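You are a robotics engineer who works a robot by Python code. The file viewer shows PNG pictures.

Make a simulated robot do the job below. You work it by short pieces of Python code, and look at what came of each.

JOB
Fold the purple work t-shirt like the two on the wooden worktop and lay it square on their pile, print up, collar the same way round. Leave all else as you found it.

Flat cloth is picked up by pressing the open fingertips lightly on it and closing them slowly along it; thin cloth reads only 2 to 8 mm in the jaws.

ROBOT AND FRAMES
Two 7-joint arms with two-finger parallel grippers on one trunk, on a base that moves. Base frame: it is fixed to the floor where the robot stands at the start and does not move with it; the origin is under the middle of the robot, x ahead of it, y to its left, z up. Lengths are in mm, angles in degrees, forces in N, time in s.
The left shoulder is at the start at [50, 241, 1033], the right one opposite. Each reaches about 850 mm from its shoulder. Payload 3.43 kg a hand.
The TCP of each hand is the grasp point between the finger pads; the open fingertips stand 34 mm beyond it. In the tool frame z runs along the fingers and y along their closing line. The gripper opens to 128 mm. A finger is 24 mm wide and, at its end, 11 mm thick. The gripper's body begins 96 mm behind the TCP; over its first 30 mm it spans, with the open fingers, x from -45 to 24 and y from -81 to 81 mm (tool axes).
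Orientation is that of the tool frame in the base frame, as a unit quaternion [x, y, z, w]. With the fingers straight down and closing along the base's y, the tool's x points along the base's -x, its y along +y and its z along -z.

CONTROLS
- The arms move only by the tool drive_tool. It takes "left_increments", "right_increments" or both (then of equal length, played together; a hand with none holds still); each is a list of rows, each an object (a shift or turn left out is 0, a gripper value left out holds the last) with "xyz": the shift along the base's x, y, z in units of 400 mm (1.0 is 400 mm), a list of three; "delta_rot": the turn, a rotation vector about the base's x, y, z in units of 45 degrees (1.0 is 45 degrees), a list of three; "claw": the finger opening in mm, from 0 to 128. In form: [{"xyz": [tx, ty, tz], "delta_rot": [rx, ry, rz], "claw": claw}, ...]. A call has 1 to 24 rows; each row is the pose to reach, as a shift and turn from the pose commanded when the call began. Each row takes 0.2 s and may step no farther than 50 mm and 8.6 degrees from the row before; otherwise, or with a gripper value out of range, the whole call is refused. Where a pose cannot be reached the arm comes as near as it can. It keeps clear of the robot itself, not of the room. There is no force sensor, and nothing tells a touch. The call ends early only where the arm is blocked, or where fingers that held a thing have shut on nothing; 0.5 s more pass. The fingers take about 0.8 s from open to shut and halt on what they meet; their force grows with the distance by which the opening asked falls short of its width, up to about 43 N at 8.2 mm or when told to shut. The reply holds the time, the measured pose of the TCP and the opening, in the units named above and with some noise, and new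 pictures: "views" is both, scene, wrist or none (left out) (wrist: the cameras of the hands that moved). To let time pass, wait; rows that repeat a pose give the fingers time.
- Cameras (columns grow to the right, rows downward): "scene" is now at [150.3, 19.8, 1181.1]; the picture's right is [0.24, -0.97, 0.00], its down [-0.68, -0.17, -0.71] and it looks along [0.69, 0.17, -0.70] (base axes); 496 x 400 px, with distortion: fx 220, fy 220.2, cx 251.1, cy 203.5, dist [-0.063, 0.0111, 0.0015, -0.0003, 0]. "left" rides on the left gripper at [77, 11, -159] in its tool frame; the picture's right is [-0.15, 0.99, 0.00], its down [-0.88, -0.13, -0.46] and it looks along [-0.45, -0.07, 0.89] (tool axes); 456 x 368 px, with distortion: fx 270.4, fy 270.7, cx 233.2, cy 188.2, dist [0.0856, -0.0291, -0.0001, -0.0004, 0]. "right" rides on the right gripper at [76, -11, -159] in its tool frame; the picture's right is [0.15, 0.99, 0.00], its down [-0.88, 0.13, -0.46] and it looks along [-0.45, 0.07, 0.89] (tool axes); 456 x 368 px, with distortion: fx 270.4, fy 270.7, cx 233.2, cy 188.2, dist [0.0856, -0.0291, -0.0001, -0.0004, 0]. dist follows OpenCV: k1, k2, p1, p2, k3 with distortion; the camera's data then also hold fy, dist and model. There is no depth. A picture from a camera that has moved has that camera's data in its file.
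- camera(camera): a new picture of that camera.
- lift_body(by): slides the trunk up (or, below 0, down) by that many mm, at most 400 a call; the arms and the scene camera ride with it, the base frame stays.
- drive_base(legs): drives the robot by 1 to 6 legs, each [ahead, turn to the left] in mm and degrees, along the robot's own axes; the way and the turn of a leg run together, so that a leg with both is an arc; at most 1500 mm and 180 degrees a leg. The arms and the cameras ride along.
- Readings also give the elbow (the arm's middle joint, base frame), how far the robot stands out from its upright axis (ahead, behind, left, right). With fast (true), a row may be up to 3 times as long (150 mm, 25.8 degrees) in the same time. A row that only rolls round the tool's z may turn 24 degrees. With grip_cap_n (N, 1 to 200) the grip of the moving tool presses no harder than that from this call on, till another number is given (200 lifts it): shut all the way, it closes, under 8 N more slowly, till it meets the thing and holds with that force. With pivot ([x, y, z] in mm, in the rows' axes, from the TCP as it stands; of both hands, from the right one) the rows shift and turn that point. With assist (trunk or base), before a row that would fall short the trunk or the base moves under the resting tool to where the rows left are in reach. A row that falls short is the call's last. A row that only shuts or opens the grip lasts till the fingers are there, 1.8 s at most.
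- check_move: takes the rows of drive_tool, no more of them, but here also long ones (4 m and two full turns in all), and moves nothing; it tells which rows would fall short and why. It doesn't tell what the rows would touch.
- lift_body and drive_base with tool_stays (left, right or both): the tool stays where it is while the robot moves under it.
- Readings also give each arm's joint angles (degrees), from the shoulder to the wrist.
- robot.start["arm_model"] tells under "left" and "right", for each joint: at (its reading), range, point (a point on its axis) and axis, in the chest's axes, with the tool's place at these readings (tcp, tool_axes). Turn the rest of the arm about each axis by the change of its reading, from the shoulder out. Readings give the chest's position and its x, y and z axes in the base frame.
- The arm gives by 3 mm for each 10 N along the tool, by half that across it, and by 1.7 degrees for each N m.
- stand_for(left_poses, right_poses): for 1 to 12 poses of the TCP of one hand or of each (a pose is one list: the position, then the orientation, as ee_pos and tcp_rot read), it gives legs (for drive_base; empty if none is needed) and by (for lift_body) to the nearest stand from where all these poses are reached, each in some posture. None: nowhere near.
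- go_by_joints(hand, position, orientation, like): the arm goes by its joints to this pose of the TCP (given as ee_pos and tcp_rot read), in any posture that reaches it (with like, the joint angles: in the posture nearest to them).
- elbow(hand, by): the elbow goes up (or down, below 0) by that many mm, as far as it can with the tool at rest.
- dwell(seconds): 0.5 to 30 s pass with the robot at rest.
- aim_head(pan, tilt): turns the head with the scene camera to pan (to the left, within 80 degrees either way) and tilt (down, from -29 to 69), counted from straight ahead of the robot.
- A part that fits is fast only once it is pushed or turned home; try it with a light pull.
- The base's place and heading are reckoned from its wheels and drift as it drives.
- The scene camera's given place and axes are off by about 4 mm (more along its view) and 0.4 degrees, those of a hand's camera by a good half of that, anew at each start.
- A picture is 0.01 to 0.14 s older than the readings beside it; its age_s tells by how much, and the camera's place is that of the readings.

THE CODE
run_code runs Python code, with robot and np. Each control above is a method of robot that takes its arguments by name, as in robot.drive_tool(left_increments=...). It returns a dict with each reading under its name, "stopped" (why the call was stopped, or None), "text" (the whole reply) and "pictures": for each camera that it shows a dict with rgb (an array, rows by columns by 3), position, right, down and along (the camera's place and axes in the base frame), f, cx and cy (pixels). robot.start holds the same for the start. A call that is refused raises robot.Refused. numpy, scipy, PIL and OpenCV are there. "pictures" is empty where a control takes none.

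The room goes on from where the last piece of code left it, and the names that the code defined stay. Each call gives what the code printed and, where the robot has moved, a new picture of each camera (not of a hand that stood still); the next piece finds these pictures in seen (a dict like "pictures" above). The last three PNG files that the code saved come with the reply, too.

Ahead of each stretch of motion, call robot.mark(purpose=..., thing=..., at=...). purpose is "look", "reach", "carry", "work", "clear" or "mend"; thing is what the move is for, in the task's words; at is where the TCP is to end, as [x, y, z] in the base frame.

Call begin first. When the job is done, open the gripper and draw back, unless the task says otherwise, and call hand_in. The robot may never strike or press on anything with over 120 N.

Request:
begin()

```text
The code runs in /workdir/runs/start0.
time_s: 0.0
left_ee_pos: [464.2, 241.1, 998.9]
left_tcp_rot: [-0.002, 1.0, -0.001, -0.001]
left_grip_width: 128.0
left_joint angles: [130.9, 41.8, -111.9, 89.7, -60.5, 97.3, -135.9]
left_elbow: [239.0, 434.0, 1186.9]
right_ee_pos: [435.3, -66.2, 991.2]
right_tcp_rot: [0.0, 1.0, 0.0, 0.0]
right_grip_width: 128.0
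right_joint angles: [120.5, 21.1, -95.1, 88.4, -61.7, 96.8, -112.3]
right_elbow: [306.0, -334.0, 1182.0]
trunk travel left (down, up): [-205.0, 196.0]
robot x, y, heading: [-1.9, -3.2, 0.1]
stands out: [510.0, 280.0, 510.0, 400.0]
chest position: [0.0, 0.0, 1033.4]
chest axes: [[1.0, 0.0, 0.0], [0.0, 1.0, 0.0], [0.0, 0.0, 1.0]]
head pan, tilt: [13.8, 44.5]
at 0 s; pictures: scene, right, left
```

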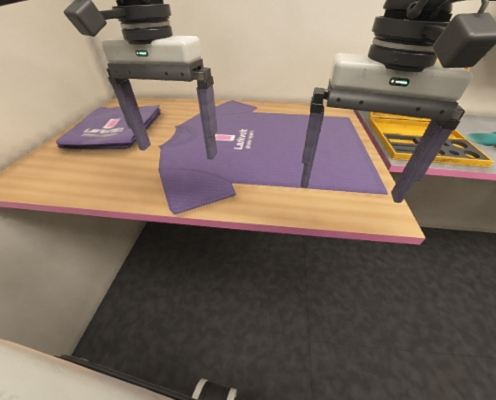

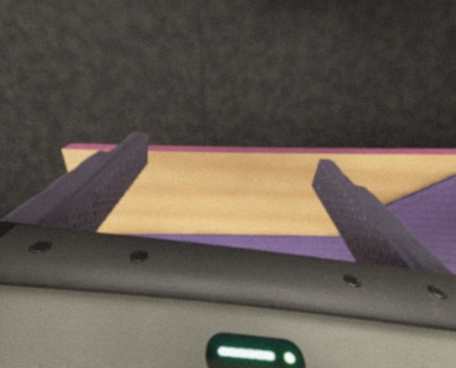

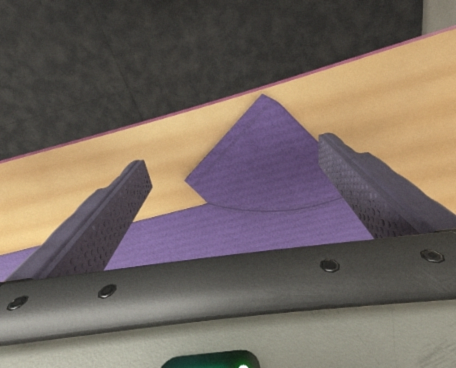

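```python
import json, cv2
from PIL import Image
s=robot.start
for k,v in s.items():
    if k!='pictures': print(k, v)
for c,p in s['pictures'].items():
    print(c,{k:v for k,v in p.items() if k!='rgb'})
def save(p,name,sc=3,crop=None):
    a=p['rgb'] if isinstance(p,dict) else p
    if crop: a=a[crop[1]:crop[3],crop[0]:crop[2]]
    Image.fromarray(a).resize((int(a.shape[1]*sc),int(a.shape[0]*sc)),Image.LANCZOS).save(name)
save(s['pictures']['scene'],'s0.png',3)
```

```text
stopped None
text time_s: 0.0
left_ee_pos: [464.2, 241.1, 998.9]
left_tcp_rot: [-0.002, 1.0, -0.001, -0.001]
left_grip_width: 128.0
left_joint angles: [130.9, 41.8, -111.9, 89.7, -60.5, 97.3, -135.9]
left_elbow: [239.0, 434.0, 1186.9]
right_ee_pos: [435.3, -66.2, 991.2]
right_tcp_rot: [0.0, 1.0, 0.0, 0.0]
right_grip_width: 128.0
right_joint angles: [120.5, 21.1, -95.1, 88.4, -61.7, 96.8, -112.3]
right_elbow: [306.0, -334.0, 1182.0]
trunk travel left (down, up): [-205.0, 196.0]
robot x, y, heading: [-1.9, -3.2, 0.1]
stands out: [510.0, 280.0, 510.0, 400.0]
chest position: [0.0, 0.0, 1033.4]
chest axes: [[1.0, 0.0, 0.0], [0.0, 1.0, 0.0], [0.0, 0.0, 1.0]]
head pan, tilt: [13.8, 44.5]
time_s 0.0
left_ee_pos [464.2, 241.1, 998.9]
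left_tcp_rot [-0.002, 1.0, -0.001, -0.001]
left_grip_width 128.0
left_joint angles [130.9, 41.8, -111.9, 89.7, -60.5, 97.3, -135.9]
left_elbow [239.0, 434.0, 1186.9]
right_ee_pos [435.3, -66.2, 991.2]
right_tcp_rot [0.0, 1.0, 0.0, 0.0]
right_grip_width 128.0
right_joint angles [120.5, 21.1, -95.1, 88.4, -61.7, 96.8, -112.3]
right_elbow [306.0, -334.0, 1182.0]
trunk travel left (down, up) [-205.0, 196.0]
robot x, y, heading [-1.9, -3.2, 0.1]
stands out [510.0, 280.0, 510.0, 400.0]
chest position [0.0, 0.0, 1033.4]
chest axes [[1.0, 0.0, 0.0], [0.0, 1.0, 0.0], [0.0, 0.0, 1.0]]
head pan, tilt [13.8, 44.5]
arm_model {'left': {'at': [130.93, 41.83, -111.92, 89.66, -60.48, 97.27, -135.92], 'range': [[-66.0, 170.0], [-23.0, 147.0], [-147.0, 147.0], [2.0, 144.0], [-164.0, 164.0], [-115.0, 115.0], [-172.0, 172.0]], 'point': [[50.0, 176.7, 0.0], [50.0, 241.1, 0.0], [102.4, 303.2, 45.4], [238.7, 434.1, 153.8], [318.6, 381.5, 175.7], [464.5, 241.3, 201.4], [464.4, 241.3, 146.4]], 'axis': [[0.0, -1.0, 0.0], [-0.6551, 0.0, 0.7555], [-0.5629, -0.6669, -0.4882], [0.4197, 0.2781, -0.864], [-0.7153, 0.6873, -0.1263], [0.693, 0.7209, -0.0016], [0.0013, 0.0009, 1.0]], 'slides': [False, False, False, False, False, False, False], 'tcp': [464.2, 241.1, -34.6], 'tool_axes': [[-1.0, -0.0036, 0.0013], [-0.0036, 1.0, -0.0009], [-0.0013, -0.0009, -1.0]]}, 'right': {'at': [120.46, 21.11, -95.11, 88.36, -61.73, 96.78, -112.31], 'range': [[-66.0, 170.0], [-23.0, 147.0], [-147.0, 147.0], [2.0, 144.0], [-164.0, 164.0], [-115.0, 115.0], [-172.0, 172.0]], 'point': [[50.0, -176.8, 0.0], [50.0, -241.2, 0.0], [124.8, -274.6, 44.0], [306.4, -334.2, 148.7], [358.5, -253.8, 169.5], [435.4, -66.4, 193.7], [435.4, -66.4, 138.7]], 'axis': [[0.0, -1.0, 0.0], [0.507, 0.0, -0.862], [0.8041, -0.3602, 0.4729], [-0.4773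, 0.083, 0.8748], [0.3772, 0.9185, 0.1187], [-0.925, 0.3798, 0.0007], [-0.0004, 0.0008, -1.0]], 'slides': [False, False, False, False, False, False, False], 'tcp': [435.3, -66.2, -42.3], 'tool_axes': [[-1.0, 0.0002, 0.0004], [0.0002, 1.0, 0.0008], [-0.0004, 0.0008, -1.0]]}}
scene {'position': array([ 150.3,   19.8, 1181.1]), 'right': array([ 0.2389, -0.971 ,  0.    ]), 'down': array([-0.68  , -0.1673, -0.7138]), 'along': array([ 0.6932,  0.1706, -0.7003]), 'f': 220.0, 'cx': 251.1, 'cy': 203.5, 'fy': 220.2, 'dist': array([-0.063 ,  0.0111,  0.0015, -0.0003,  0.    ]), 'model': 'radial', 'age_s': 0.046}
right {'position': array([ 357.7,  -78.6, 1149.9]), 'right': array([-1.473e-01,  9.891e-01,  4.000e-04]), 'down': array([0.8801, 0.1308, 0.4563]), 'along': array([ 0.4512,  0.0676, -0.8899]), 'f': 270.4, 'cx': 233.2, 'cy': 188.2, 'fy': 270.7, 'dist': array([ 0.0856, -0.0291, -0.0001, -0.0004,  0.    ]), 'model': 'radial', 'age_s': 0.047}
left {'position': array([ 387.3,  252. , 1157.9]), 'right': array([ 0.1416,  0.99  , -0.0013]), 'down': array([ 0.8813, -0.1255,  0.4555]), 'along': array([ 0.4508, -0.0656, -0.8902]), 'f': 270.4, 'cx': 233.2, 'cy': 188.2, 'fy': 270.7, 'dist': array([ 0.0856, -0.0291, -0.0001, -0.0004,  0.    ]), 'model': 'radial', 'age_s': 0.026}
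at 0 s; pictures: s0.png
```

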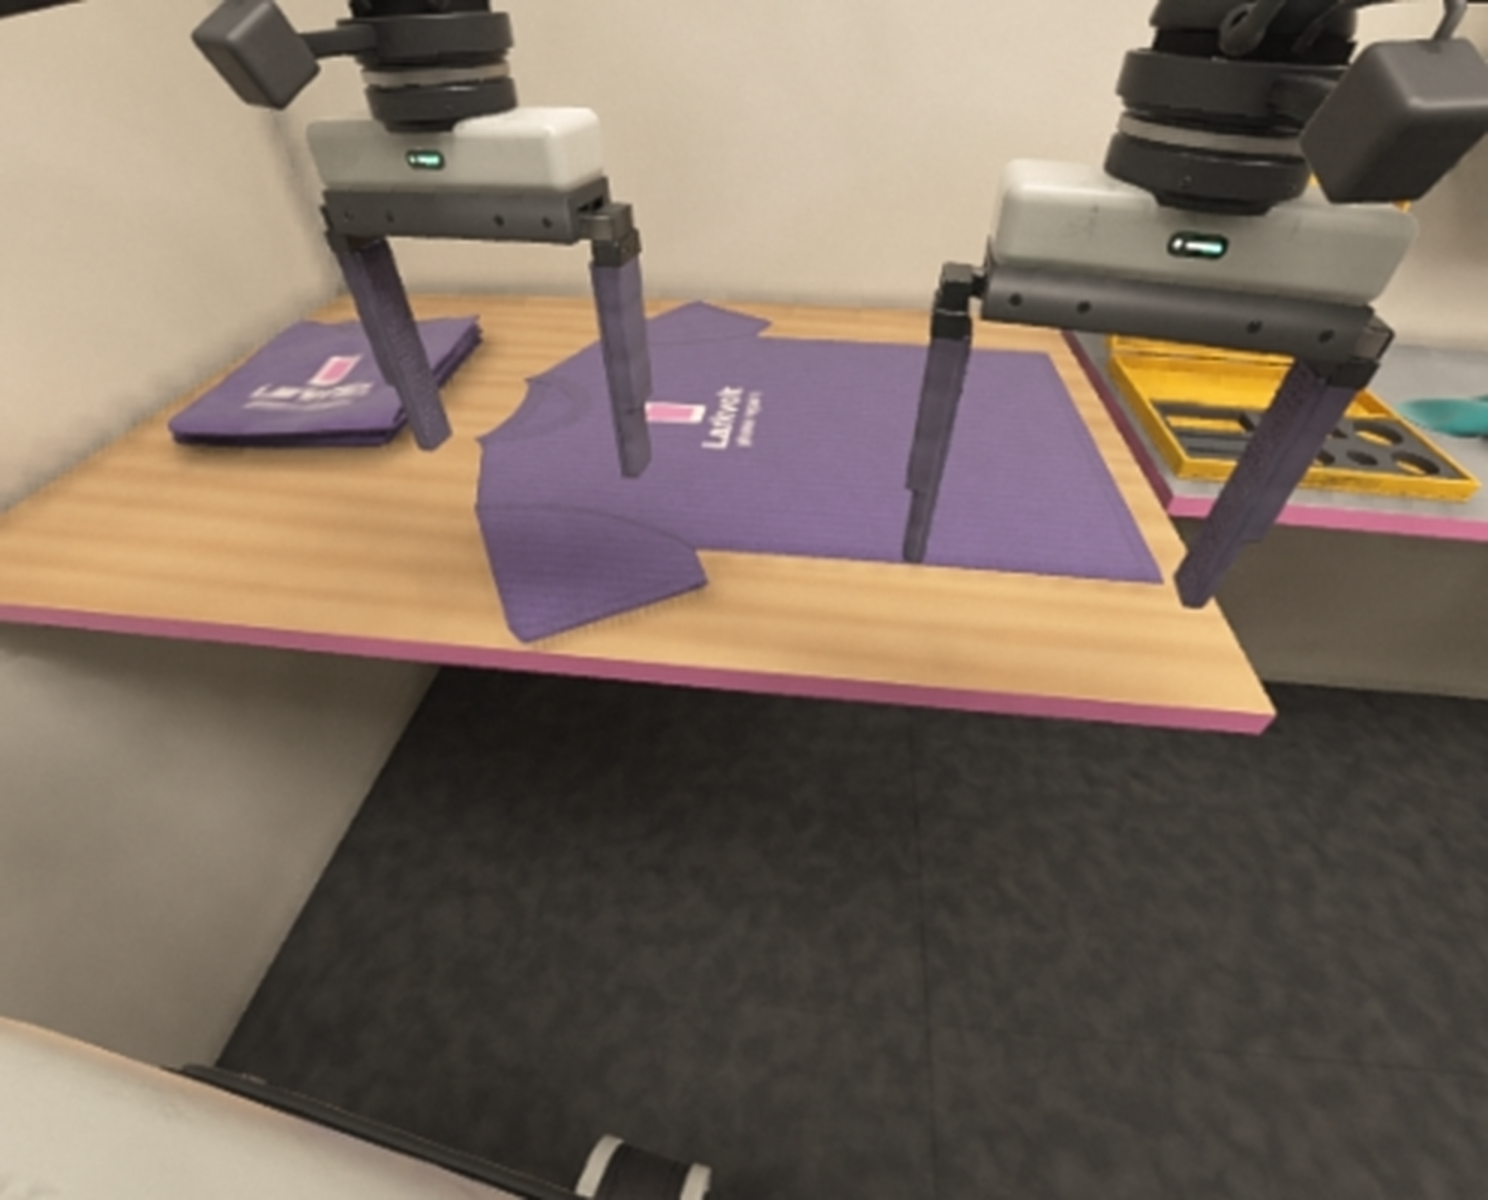

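```python
def ray(p,uv):
    K=np.array([[p['f'],0,p['cx']],[0,p.get('fy',p['f']),p['cy']],[0,0,1]])
    uv=np.array(uv,float).reshape(-1,1,2)
    n=cv2.undistortPointsIter(uv,K,np.array(p['dist'],float),None,None,(cv2.TERM_CRITERIA_COUNT|cv2.TERM_CRITERIA_EPS,50,1e-9)).reshape(-1,2)
    d=n[:,0:1]*p['right']+n[:,1:2]*p['down']+p['along']
    return d/np.linalg.norm(d,axis=1,keepdims=True)
def onz(p,uv,z):
    d=ray(p,uv); o=np.array(p['position'])
    t=(z-o[2])/d[:,2]
    return o+d*t[:,None]
def proj(p,P):
    P=np.array(P,float).reshape(-1,3)-p['position']
    X=np.stack([P@p['right'],P@p['down'],P@p['along']],1)
    x=X[:,0]/X[:,2];y=X[:,1]/X[:,2]
    k1,k2,p1,p2,k3=p['dist']; r2=x*x+y*y
    rad=1+k1*r2+k2*r2**2+k3*r2**3
    xd=x*rad+2*p1*x*y+p2*(r2+2*x*x); yd=y*rad+p1*(r2+2*y*y)+2*p2*x*y
    uv=np.stack([p['f']*xd+p['cx'],p.get('fy',p['f'])*yd+p['cy']],1)
    uv[(X[:,2]<=0)|(r2>4.5)]=-1000
    return uv
def tri(obs):
    A=np.zeros((3,3));b=np.zeros(3)
    for p,uv in obs:
        d=ray(p,uv)[0];M=np.eye(3)-np.outer(d,d);A+=M;b+=M@p['position']
    X=np.linalg.solve(A,b)
    return X.round(1),[ (proj(p,X)[0]-uv).round(1) for p,uv in obs]
P0=s['pictures']
save(P0['left'],'l0.png',3);save(P0['right'],'r0.png',3)
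save(P0['scene'],'s0c.png',8,(40,85,200,165))
def u3(x,y): return ((x+.5)/3-.5,(y+.5)/3-.5)
print(tri([(P0['scene'],u3(524,643)),(P0['left'],(263,94))]))
print(tri([(P0['scene'],u3(708,583)),(P0['left'],(185,180))]))
print(tri([(P0['scene'],u3(697,548)),(P0['left'],(206,203))]))
print(tri([(P0['scene'],u3(1276,713)),(P0['right'],(62,149))]))
```

```text
(array([443.7, 279.2, 805.3]), [array([-0.9,  0.4]), array([-1.2,  1.6])])
(array([543.9, 158.3, 806.1]), [array([-0.5,  0.4]), array([-0.6,  0.9])])
(array([585.4, 181.1, 807. ]), [array([-0.5,  0.4]), array([-0.6,  1. ])])
(array([ 506.2, -277.7,  810.7]), [array([-0.3, -0.1]), array([-0.4, -0.1])])
at 0 s; pictures: l0.png, r0.png, s0c.png
```

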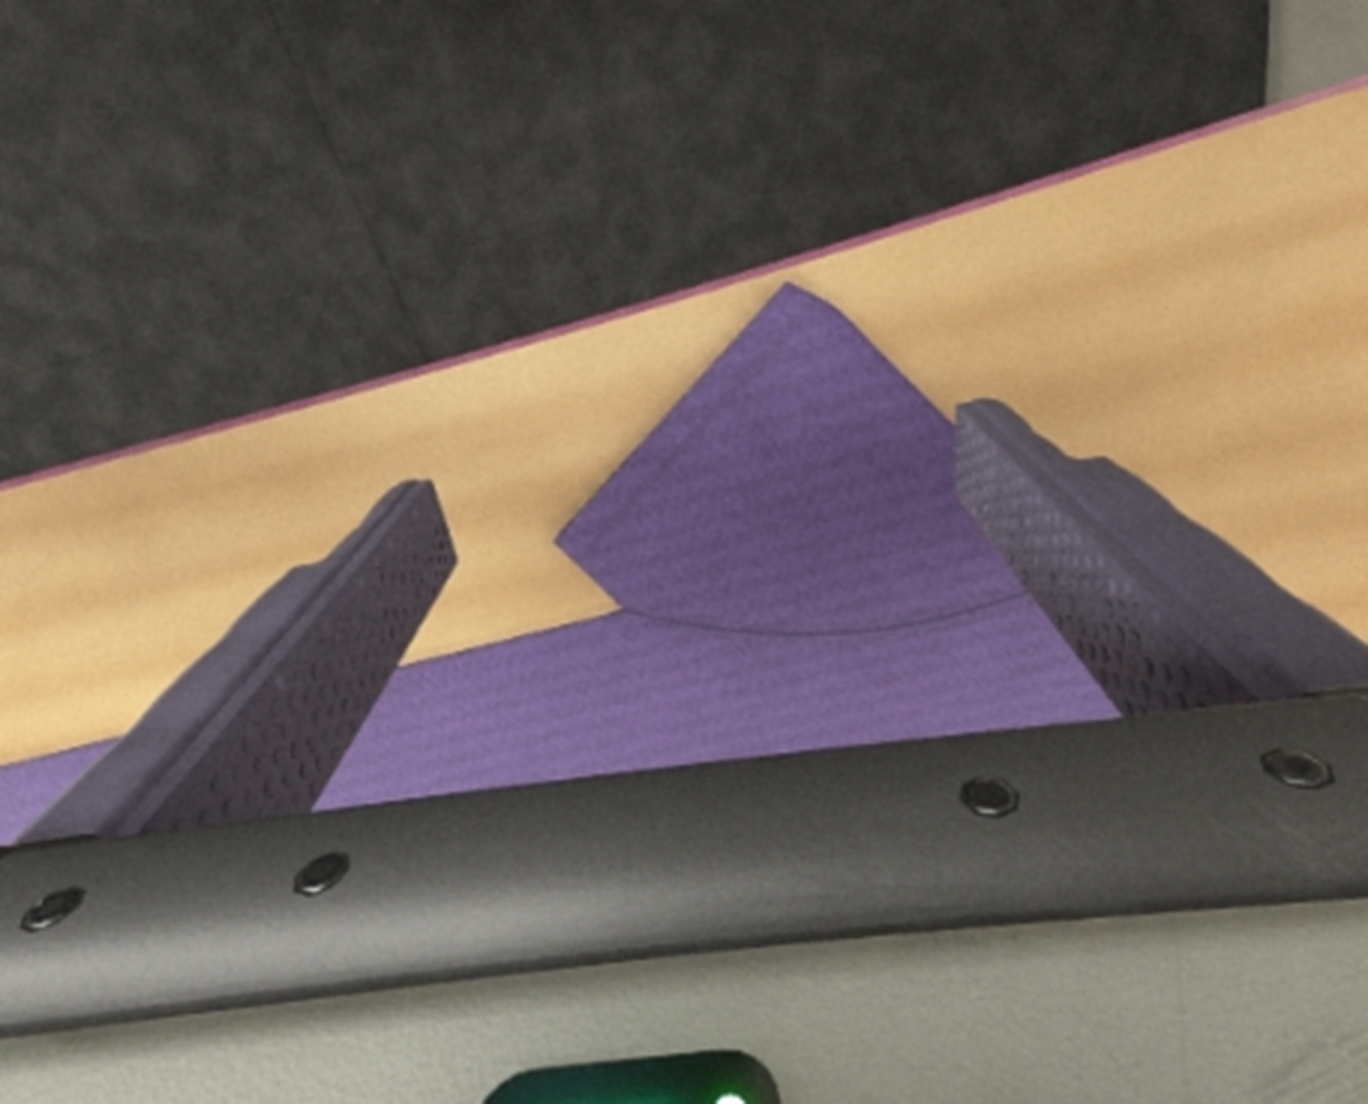

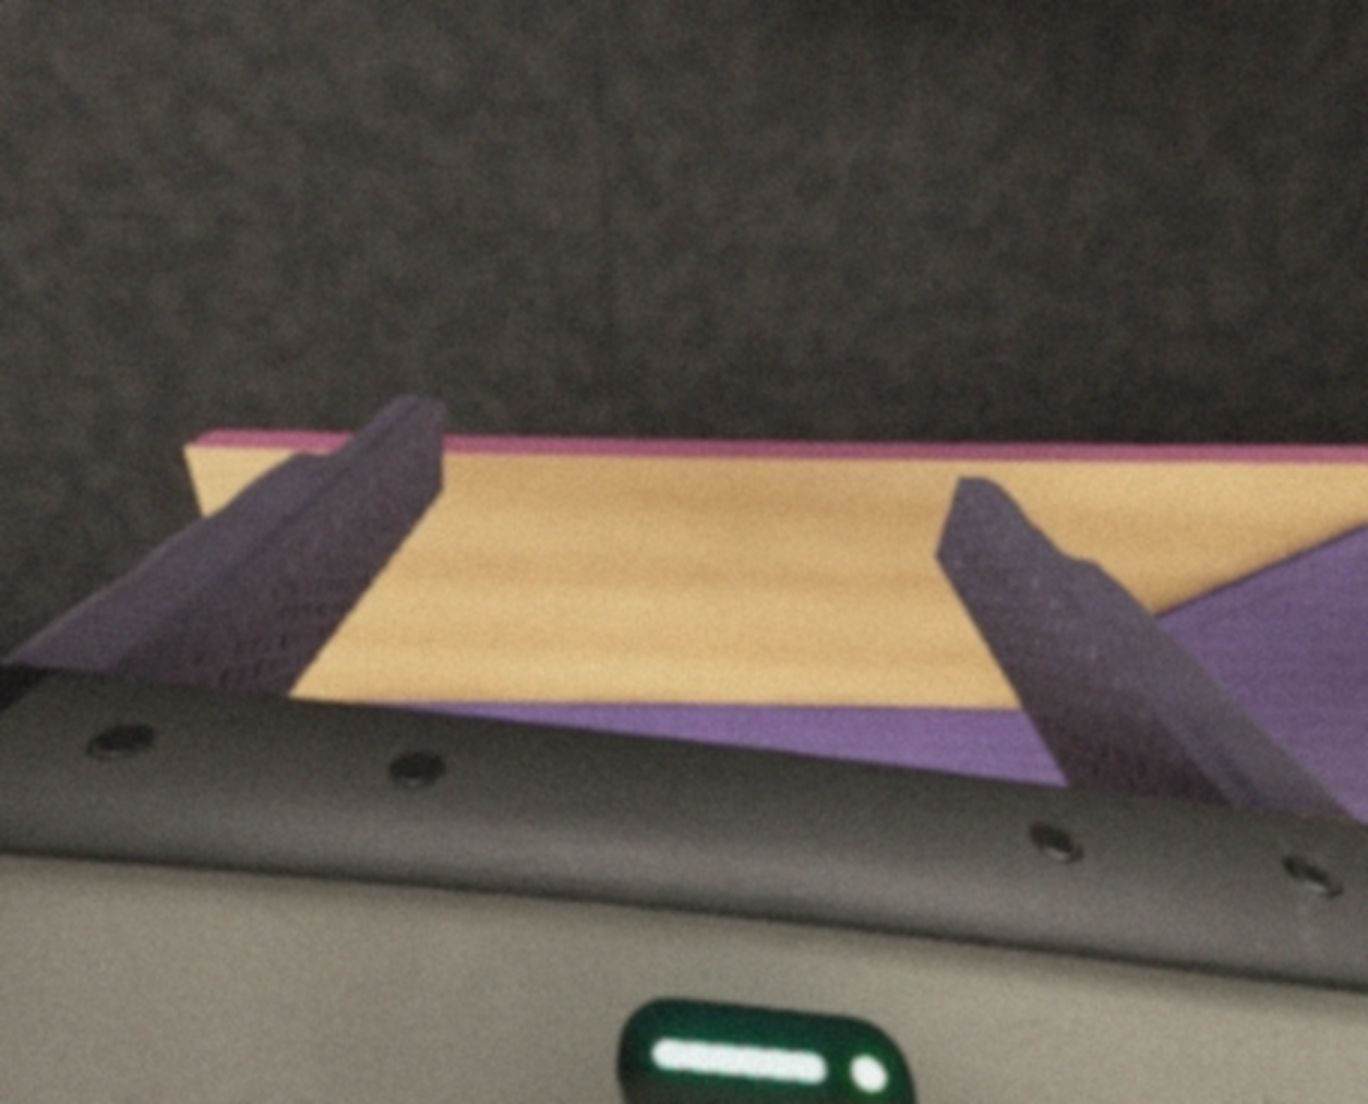

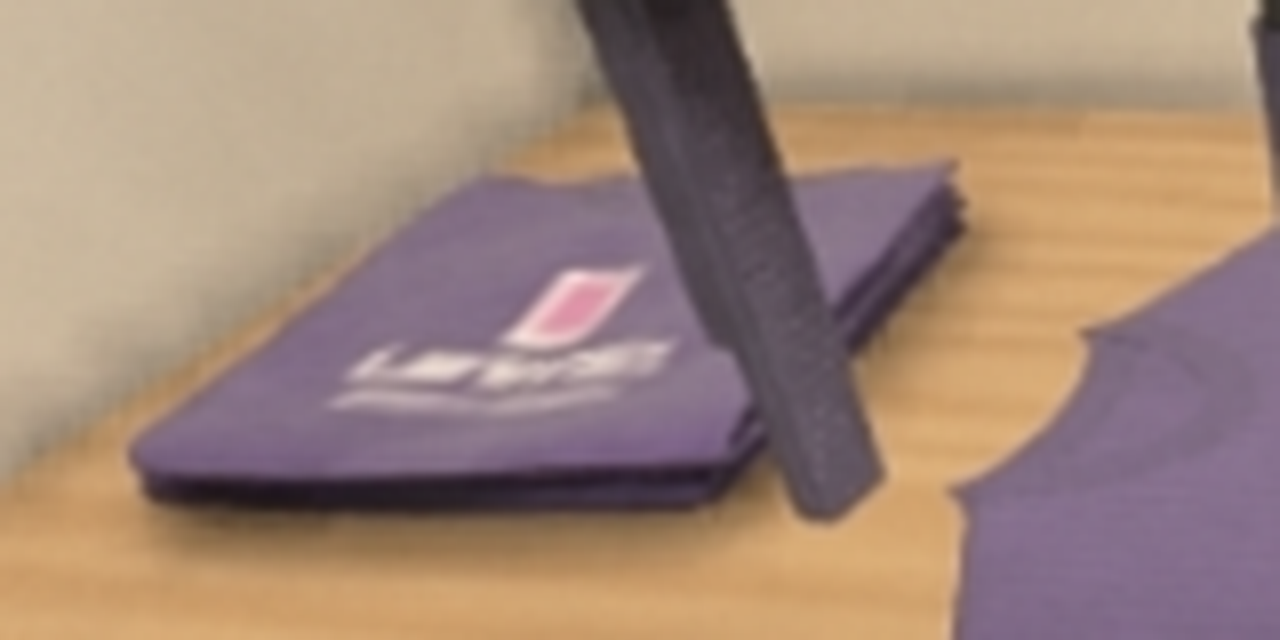

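```python
ZT=804
def ortho(p,z=ZT,xr=(300,1400),yr=(-400,1100),res=1.0,name=None,grid=100,pts=None):
    # image: up = +x, left=+y
    xs=np.arange(xr[1],xr[0],-res); ys=np.arange(yr[1],yr[0],-res)
    X,Y=np.meshgrid(xs,ys,indexing='ij')
    uv=proj(p,np.stack([X.ravel(),Y.ravel(),np.full(X.size,z)],1)).astype(np.float32)
    im=cv2.remap(p['rgb'],uv[:,0].reshape(X.shape),uv[:,1].reshape(X.shape),cv2.INTER_CUBIC)
    if name:
        g=im.copy()
        if grid:
            ov=g.copy()
            for x in range(int(np.ceil(xr[0]/grid)*grid),xr[1]+1,grid):
                r=int(round((xr[1]-x)/res)); cv2.line(ov,(0,r),(g.shape[1],r),(0,255,255),1)
            for y in range(int(np.ceil(yr[0]/grid)*grid),yr[1]+1,grid):
                c=int(round((yr[1]-y)/res)); cv2.line(ov,(c,0),(c,g.shape[0]),(0,255,255),1)
            g=cv2.addWeighted(ov,.3,g,.7,0)
            for x in range(int(np.ceil(xr[0]/grid)*grid),xr[1]+1,grid):
                r=int(round((xr[1]-x)/res)); cv2.putText(g,str(x),(2,r-2),0,.45,(255,0,0),1)
            for y in range(int(np.ceil(yr[0]/grid)*grid),yr[1]+1,grid):
                c=int(round((yr[1]-y)/res)); cv2.putText(g,str(y),(c+2,12),0,.45,(255,0,0),1)
        if pts is not None:
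            for q in pts: cv2.circle(g,(int(round((yr[1]-q[1])/res)),int(round((xr[1]-q[0])/res))),4,(0,255,0),1)
        Image.fromarray(g).save(name)
    return im
ortho(P0['scene'],name='o.png')
for n,uv in dict(hemN=(1164,583),hemF=(1048,353),pitN=(697,548),slN1=(708,583),slN2=(524,643),shN=(476,508),neckN=(477,439),neckF=(526,379),slF2=(699,301),slF1=(772,322),pitF=(757,336),tabNR=(1276,713),tabFR=(1062,329),tabFL=(345,295),tabN=(0,605),wallN=(0,515)).items():
    print(n,onz(P0['scene'],u3(*uv),ZT+2).round())
for n,uv in dict(pNL=(170,427),pNR=(392,424),pFR=(479,316),pFL=(300,322)).items():
    print(n,onz(P0['scene'],u3(*uv),ZT+25).round())
```

```text
hemN [[ 642. -227.  806.]]
hemF [[1124. -166.  806.]]
pitN [[589. 181. 806.]]
slN1 [[546. 158. 806.]]
slN2 [[445. 277. 806.]]
shN [[597. 411. 806.]]
neckN [[717. 482. 806.]]
neckF [[870. 502. 806.]]
slF2 [[1192.  368.  806.]]
slF1 [[1132.  234.  806.]]
pitF [[1074.  243.  806.]]
tabNR [[ 511. -282.  806.]]
tabFR [[1225. -195.  806.]]
tabFL [[1108.  979.  806.]]
tabN [[372. 760. 806.]]
wallN [[475. 909. 806.]]
pNL [[634. 829. 829.]]
pNR [[692. 567. 829.]]
pFR [[1004.  646.  829.]]
pFL [[936. 910. 829.]]
at 0 s; pictures: o.png
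```

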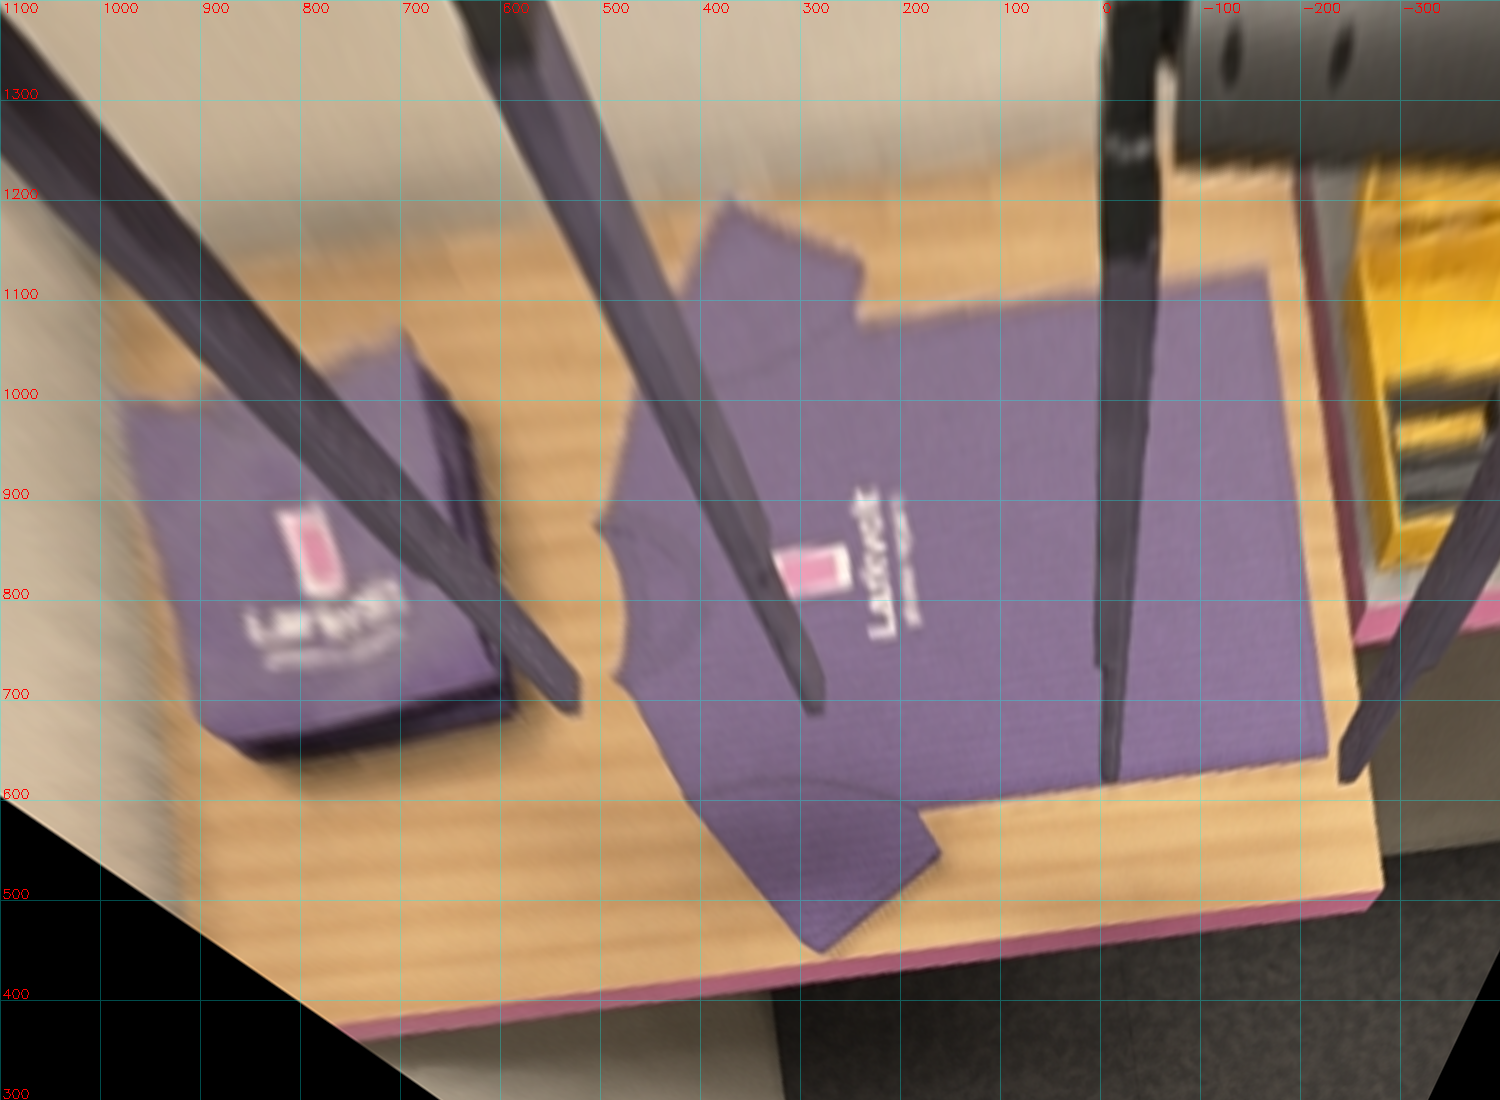

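```python
from scipy.spatial.transform import Rotation as R, Slerp
def avgpic(cam,n=6):
    ps=[robot.camera(camera=cam)['pictures'][cam] for i in range(n)]
    p=dict(ps[-1]); p['rgb']=np.mean([q['rgb'].astype(float) for q in ps],0).round().astype(np.uint8)
    return p
def front_edge(p,z,ys,x0,x1):
    pts=[]
    for y in ys:
        xs=np.arange(x0,x1,0.5)
        uv=proj(p,np.stack([xs,np.full_like(xs,y),np.full_like(xs,z)],1)).astype(np.float32)
        c=cv2.remap(p['rgb'],uv[:,0][None],uv[:,1][None],cv2.INTER_LINEAR)[0].astype(float)
        g=c[:,1]-c[:,2]
        i=np.where(g>25)[0]
        if len(i): pts.append((xs[i[0]],y))
    return np.array(pts)
e=front_edge(P0['scene'],ZT,np.arange(-250,750,25),330,560)
k=np.polyfit(e[:,1],e[:,0],1);print(k,np.degrees(np.arctan(-k[0])),np.abs(np.polyval(k,e[:,1])-e[:,0]).max())
th=np.arctan(-k[0]);A=np.array([np.cos(th),np.sin(th)]);B=np.array([-A[1],A[0]])
O=np.array([np.polyval(k,-282),-282])
goal=O-215*A+420*B;print(O,goal)
d=goal-np.array([-1.9,-3.2]);print(np.linalg.norm(d),np.degrees(np.arctan2(d[1],d[0])))
```

```text
[-1.29772983e-01  4.76158583e+02] 7.394120814989426 2.028986866791854
[ 512.75456473 -282.        ] [245.49101198 106.8382612 ]
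270.75954597624536 23.979254462719762
at 0 s; pictures: none, as the robot has not moved
```

```python
robot.mark(purpose="reach",thing="purple work t-shirt",at=[675,406,1099])
r=robot.lift_body(by=100)
r=robot.drive_base(legs=[[0,23.9],[270,0],[0,-16.6]])
print(r['text'])
p=avgpic('scene');P1=p
save(p,'s1.png',3)
ortho(p,name='o.png')
```

```text
time_s: 6.0
left_ee_pos: [680.4, 403.5, 1098.4]
left_tcp_rot: [-0.063, 0.998, 0.0, -0.001]
left_grip_width: 128.0
left_joint angles: [130.8, 41.8, -111.8, 89.6, -60.6, 97.3, -135.9]
left_elbow: [433.0, 567.0, 1287.0]
right_ee_pos: [688.8, 95.2, 1090.7]
right_tcp_rot: [-0.061, 0.998, 0.0, 0.0]
right_grip_width: 128.0
right_joint angles: [120.3, 21.1, -95.0, 88.4, -61.8, 96.7, -112.3]
right_elbow: [594.0, -187.0, 1282.0]
trunk travel left (down, up): [-305.0, 96.0]
robot x, y, heading: [246.8, 108.6, 6.7]
stands out: [510.0, 280.0, 510.0, 400.0]
chest position: [248.6, 107.5, 1133.7]
chest axes: [[0.9925, 0.1219, -0.0003], [-0.1219, 0.9925, -0.0005], [0.0003, 0.0006, 1.0]]
head pan, tilt: [13.8, 44.5]
at 6 s; pictures: scene, right, left, s1.png, o.png
```

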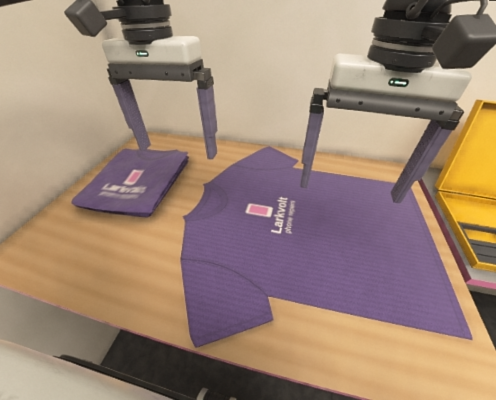

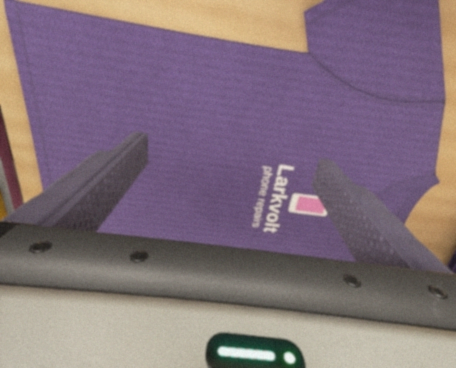

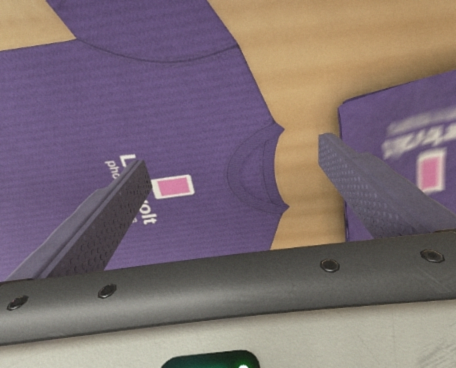

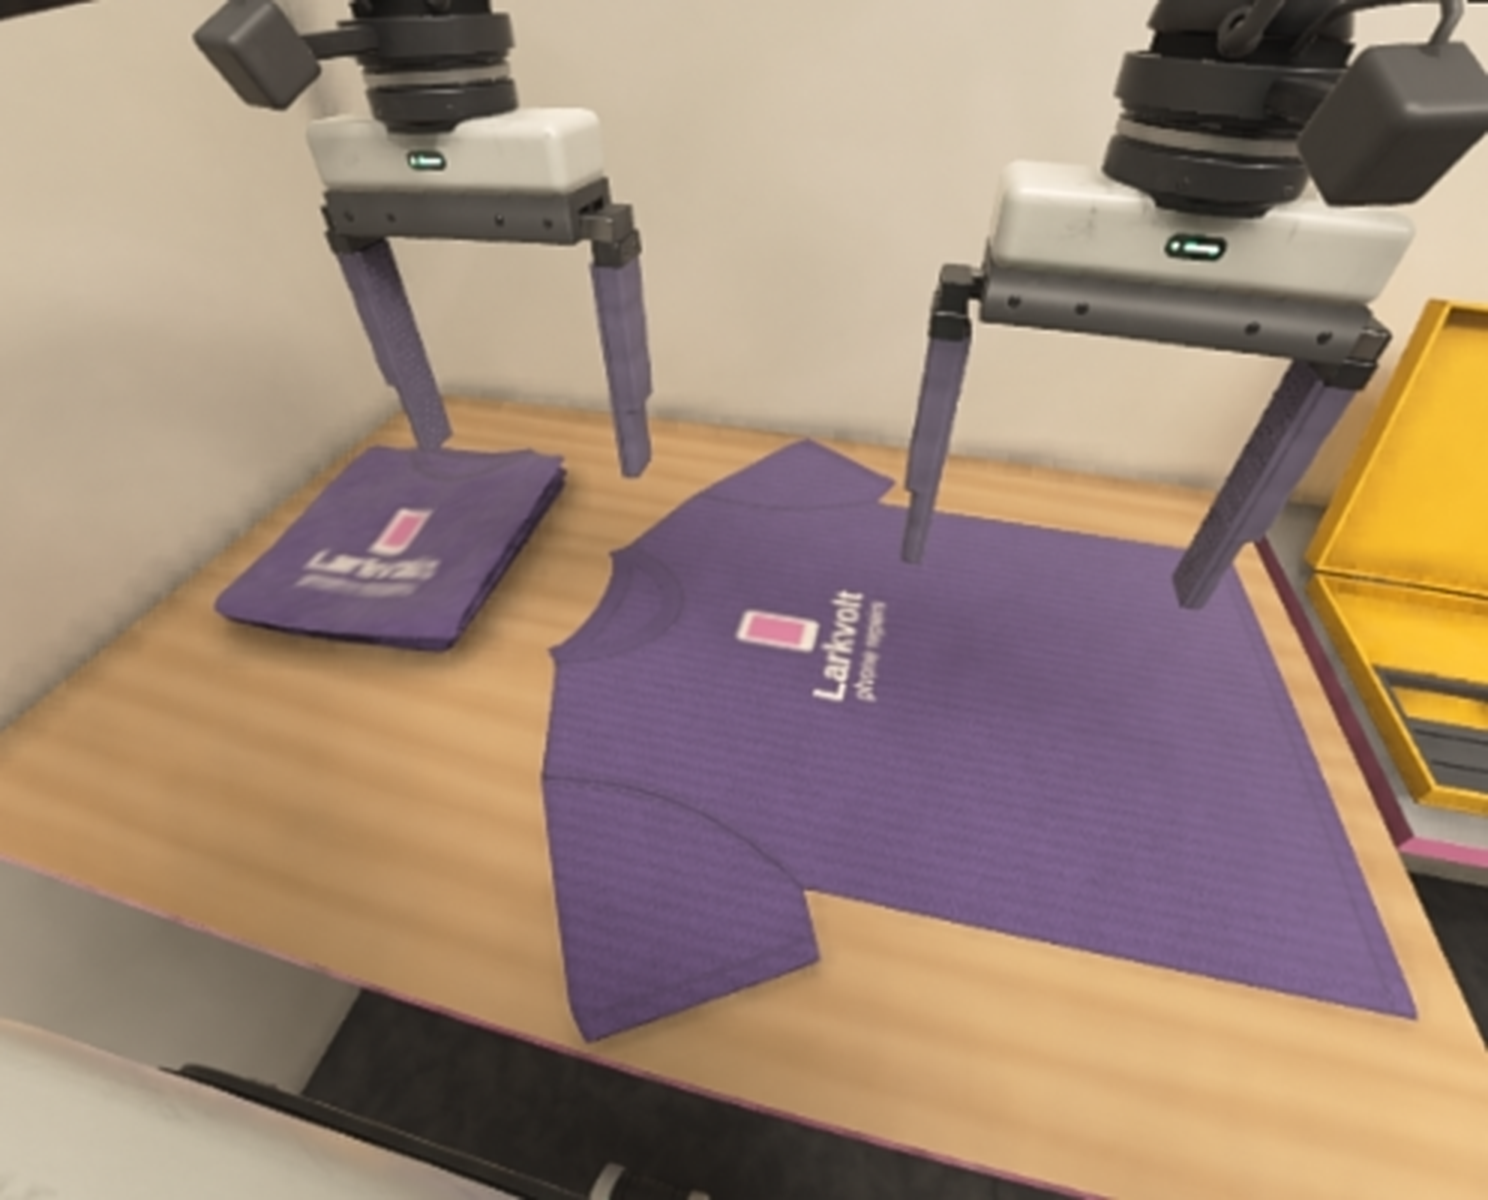

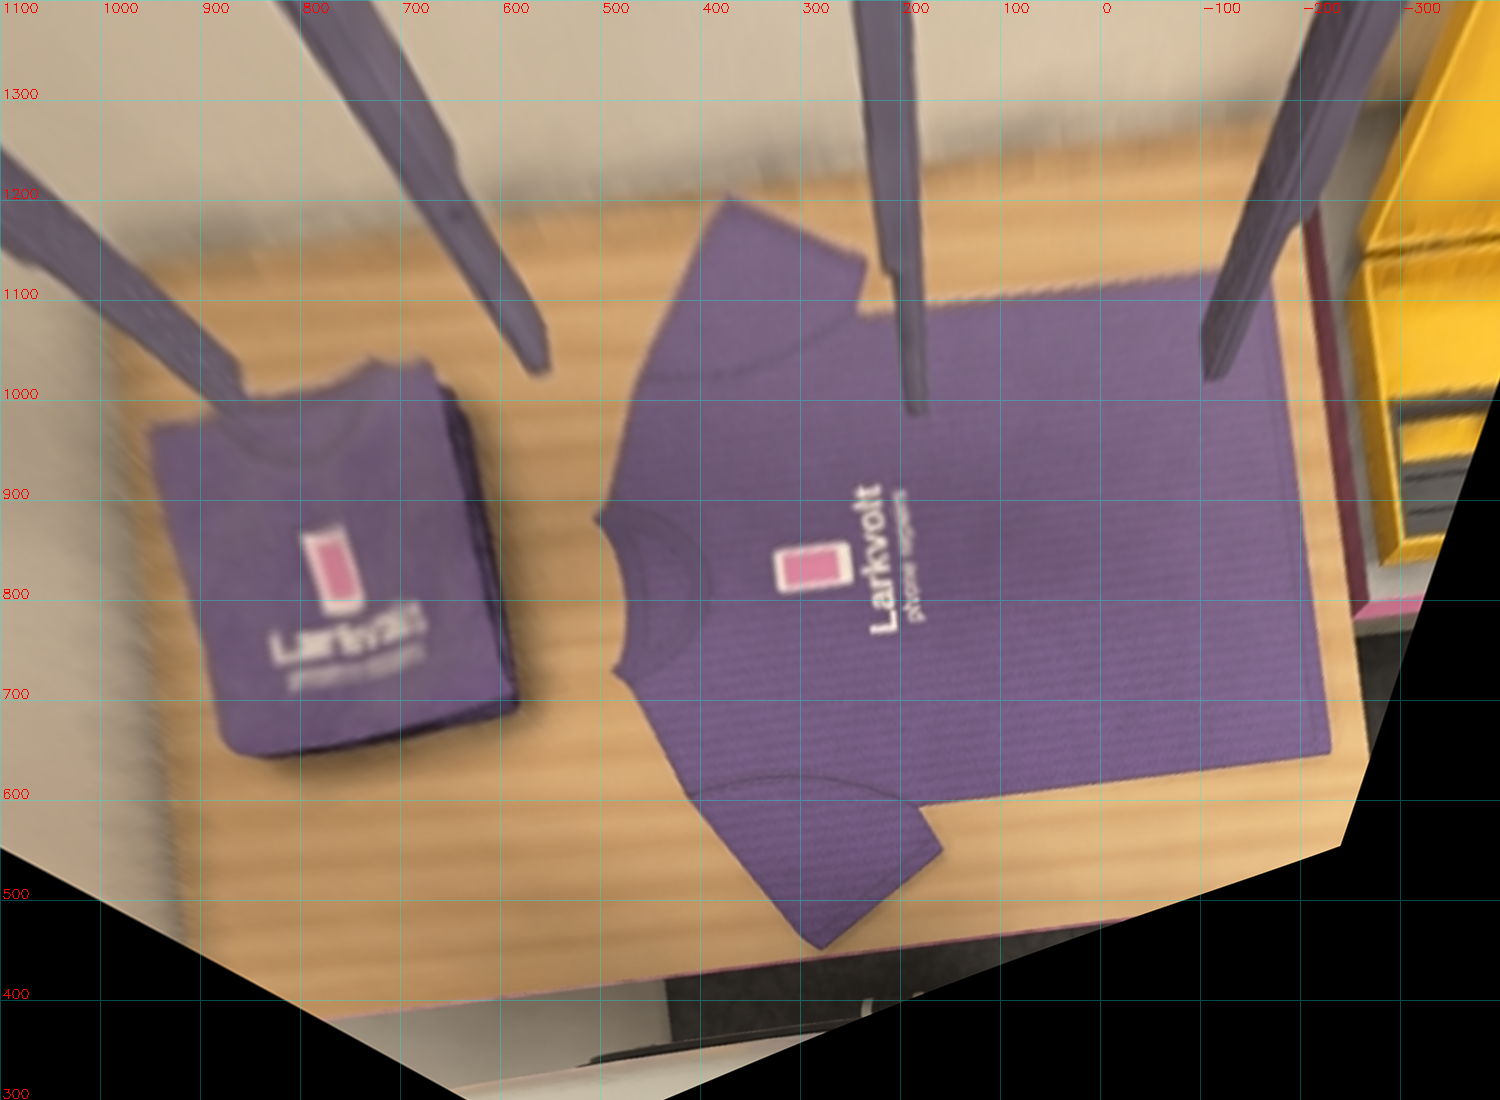

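```python
L1=avgpic('left');R1=avgpic('right')
save(L1,'l1.png',3);save(R1,'r1.png',3)
save(P1,'s1c.png',9,(60,135,210,230))
```

```text
at 6 s; pictures: l1.png, r1.png, s1c.png
```

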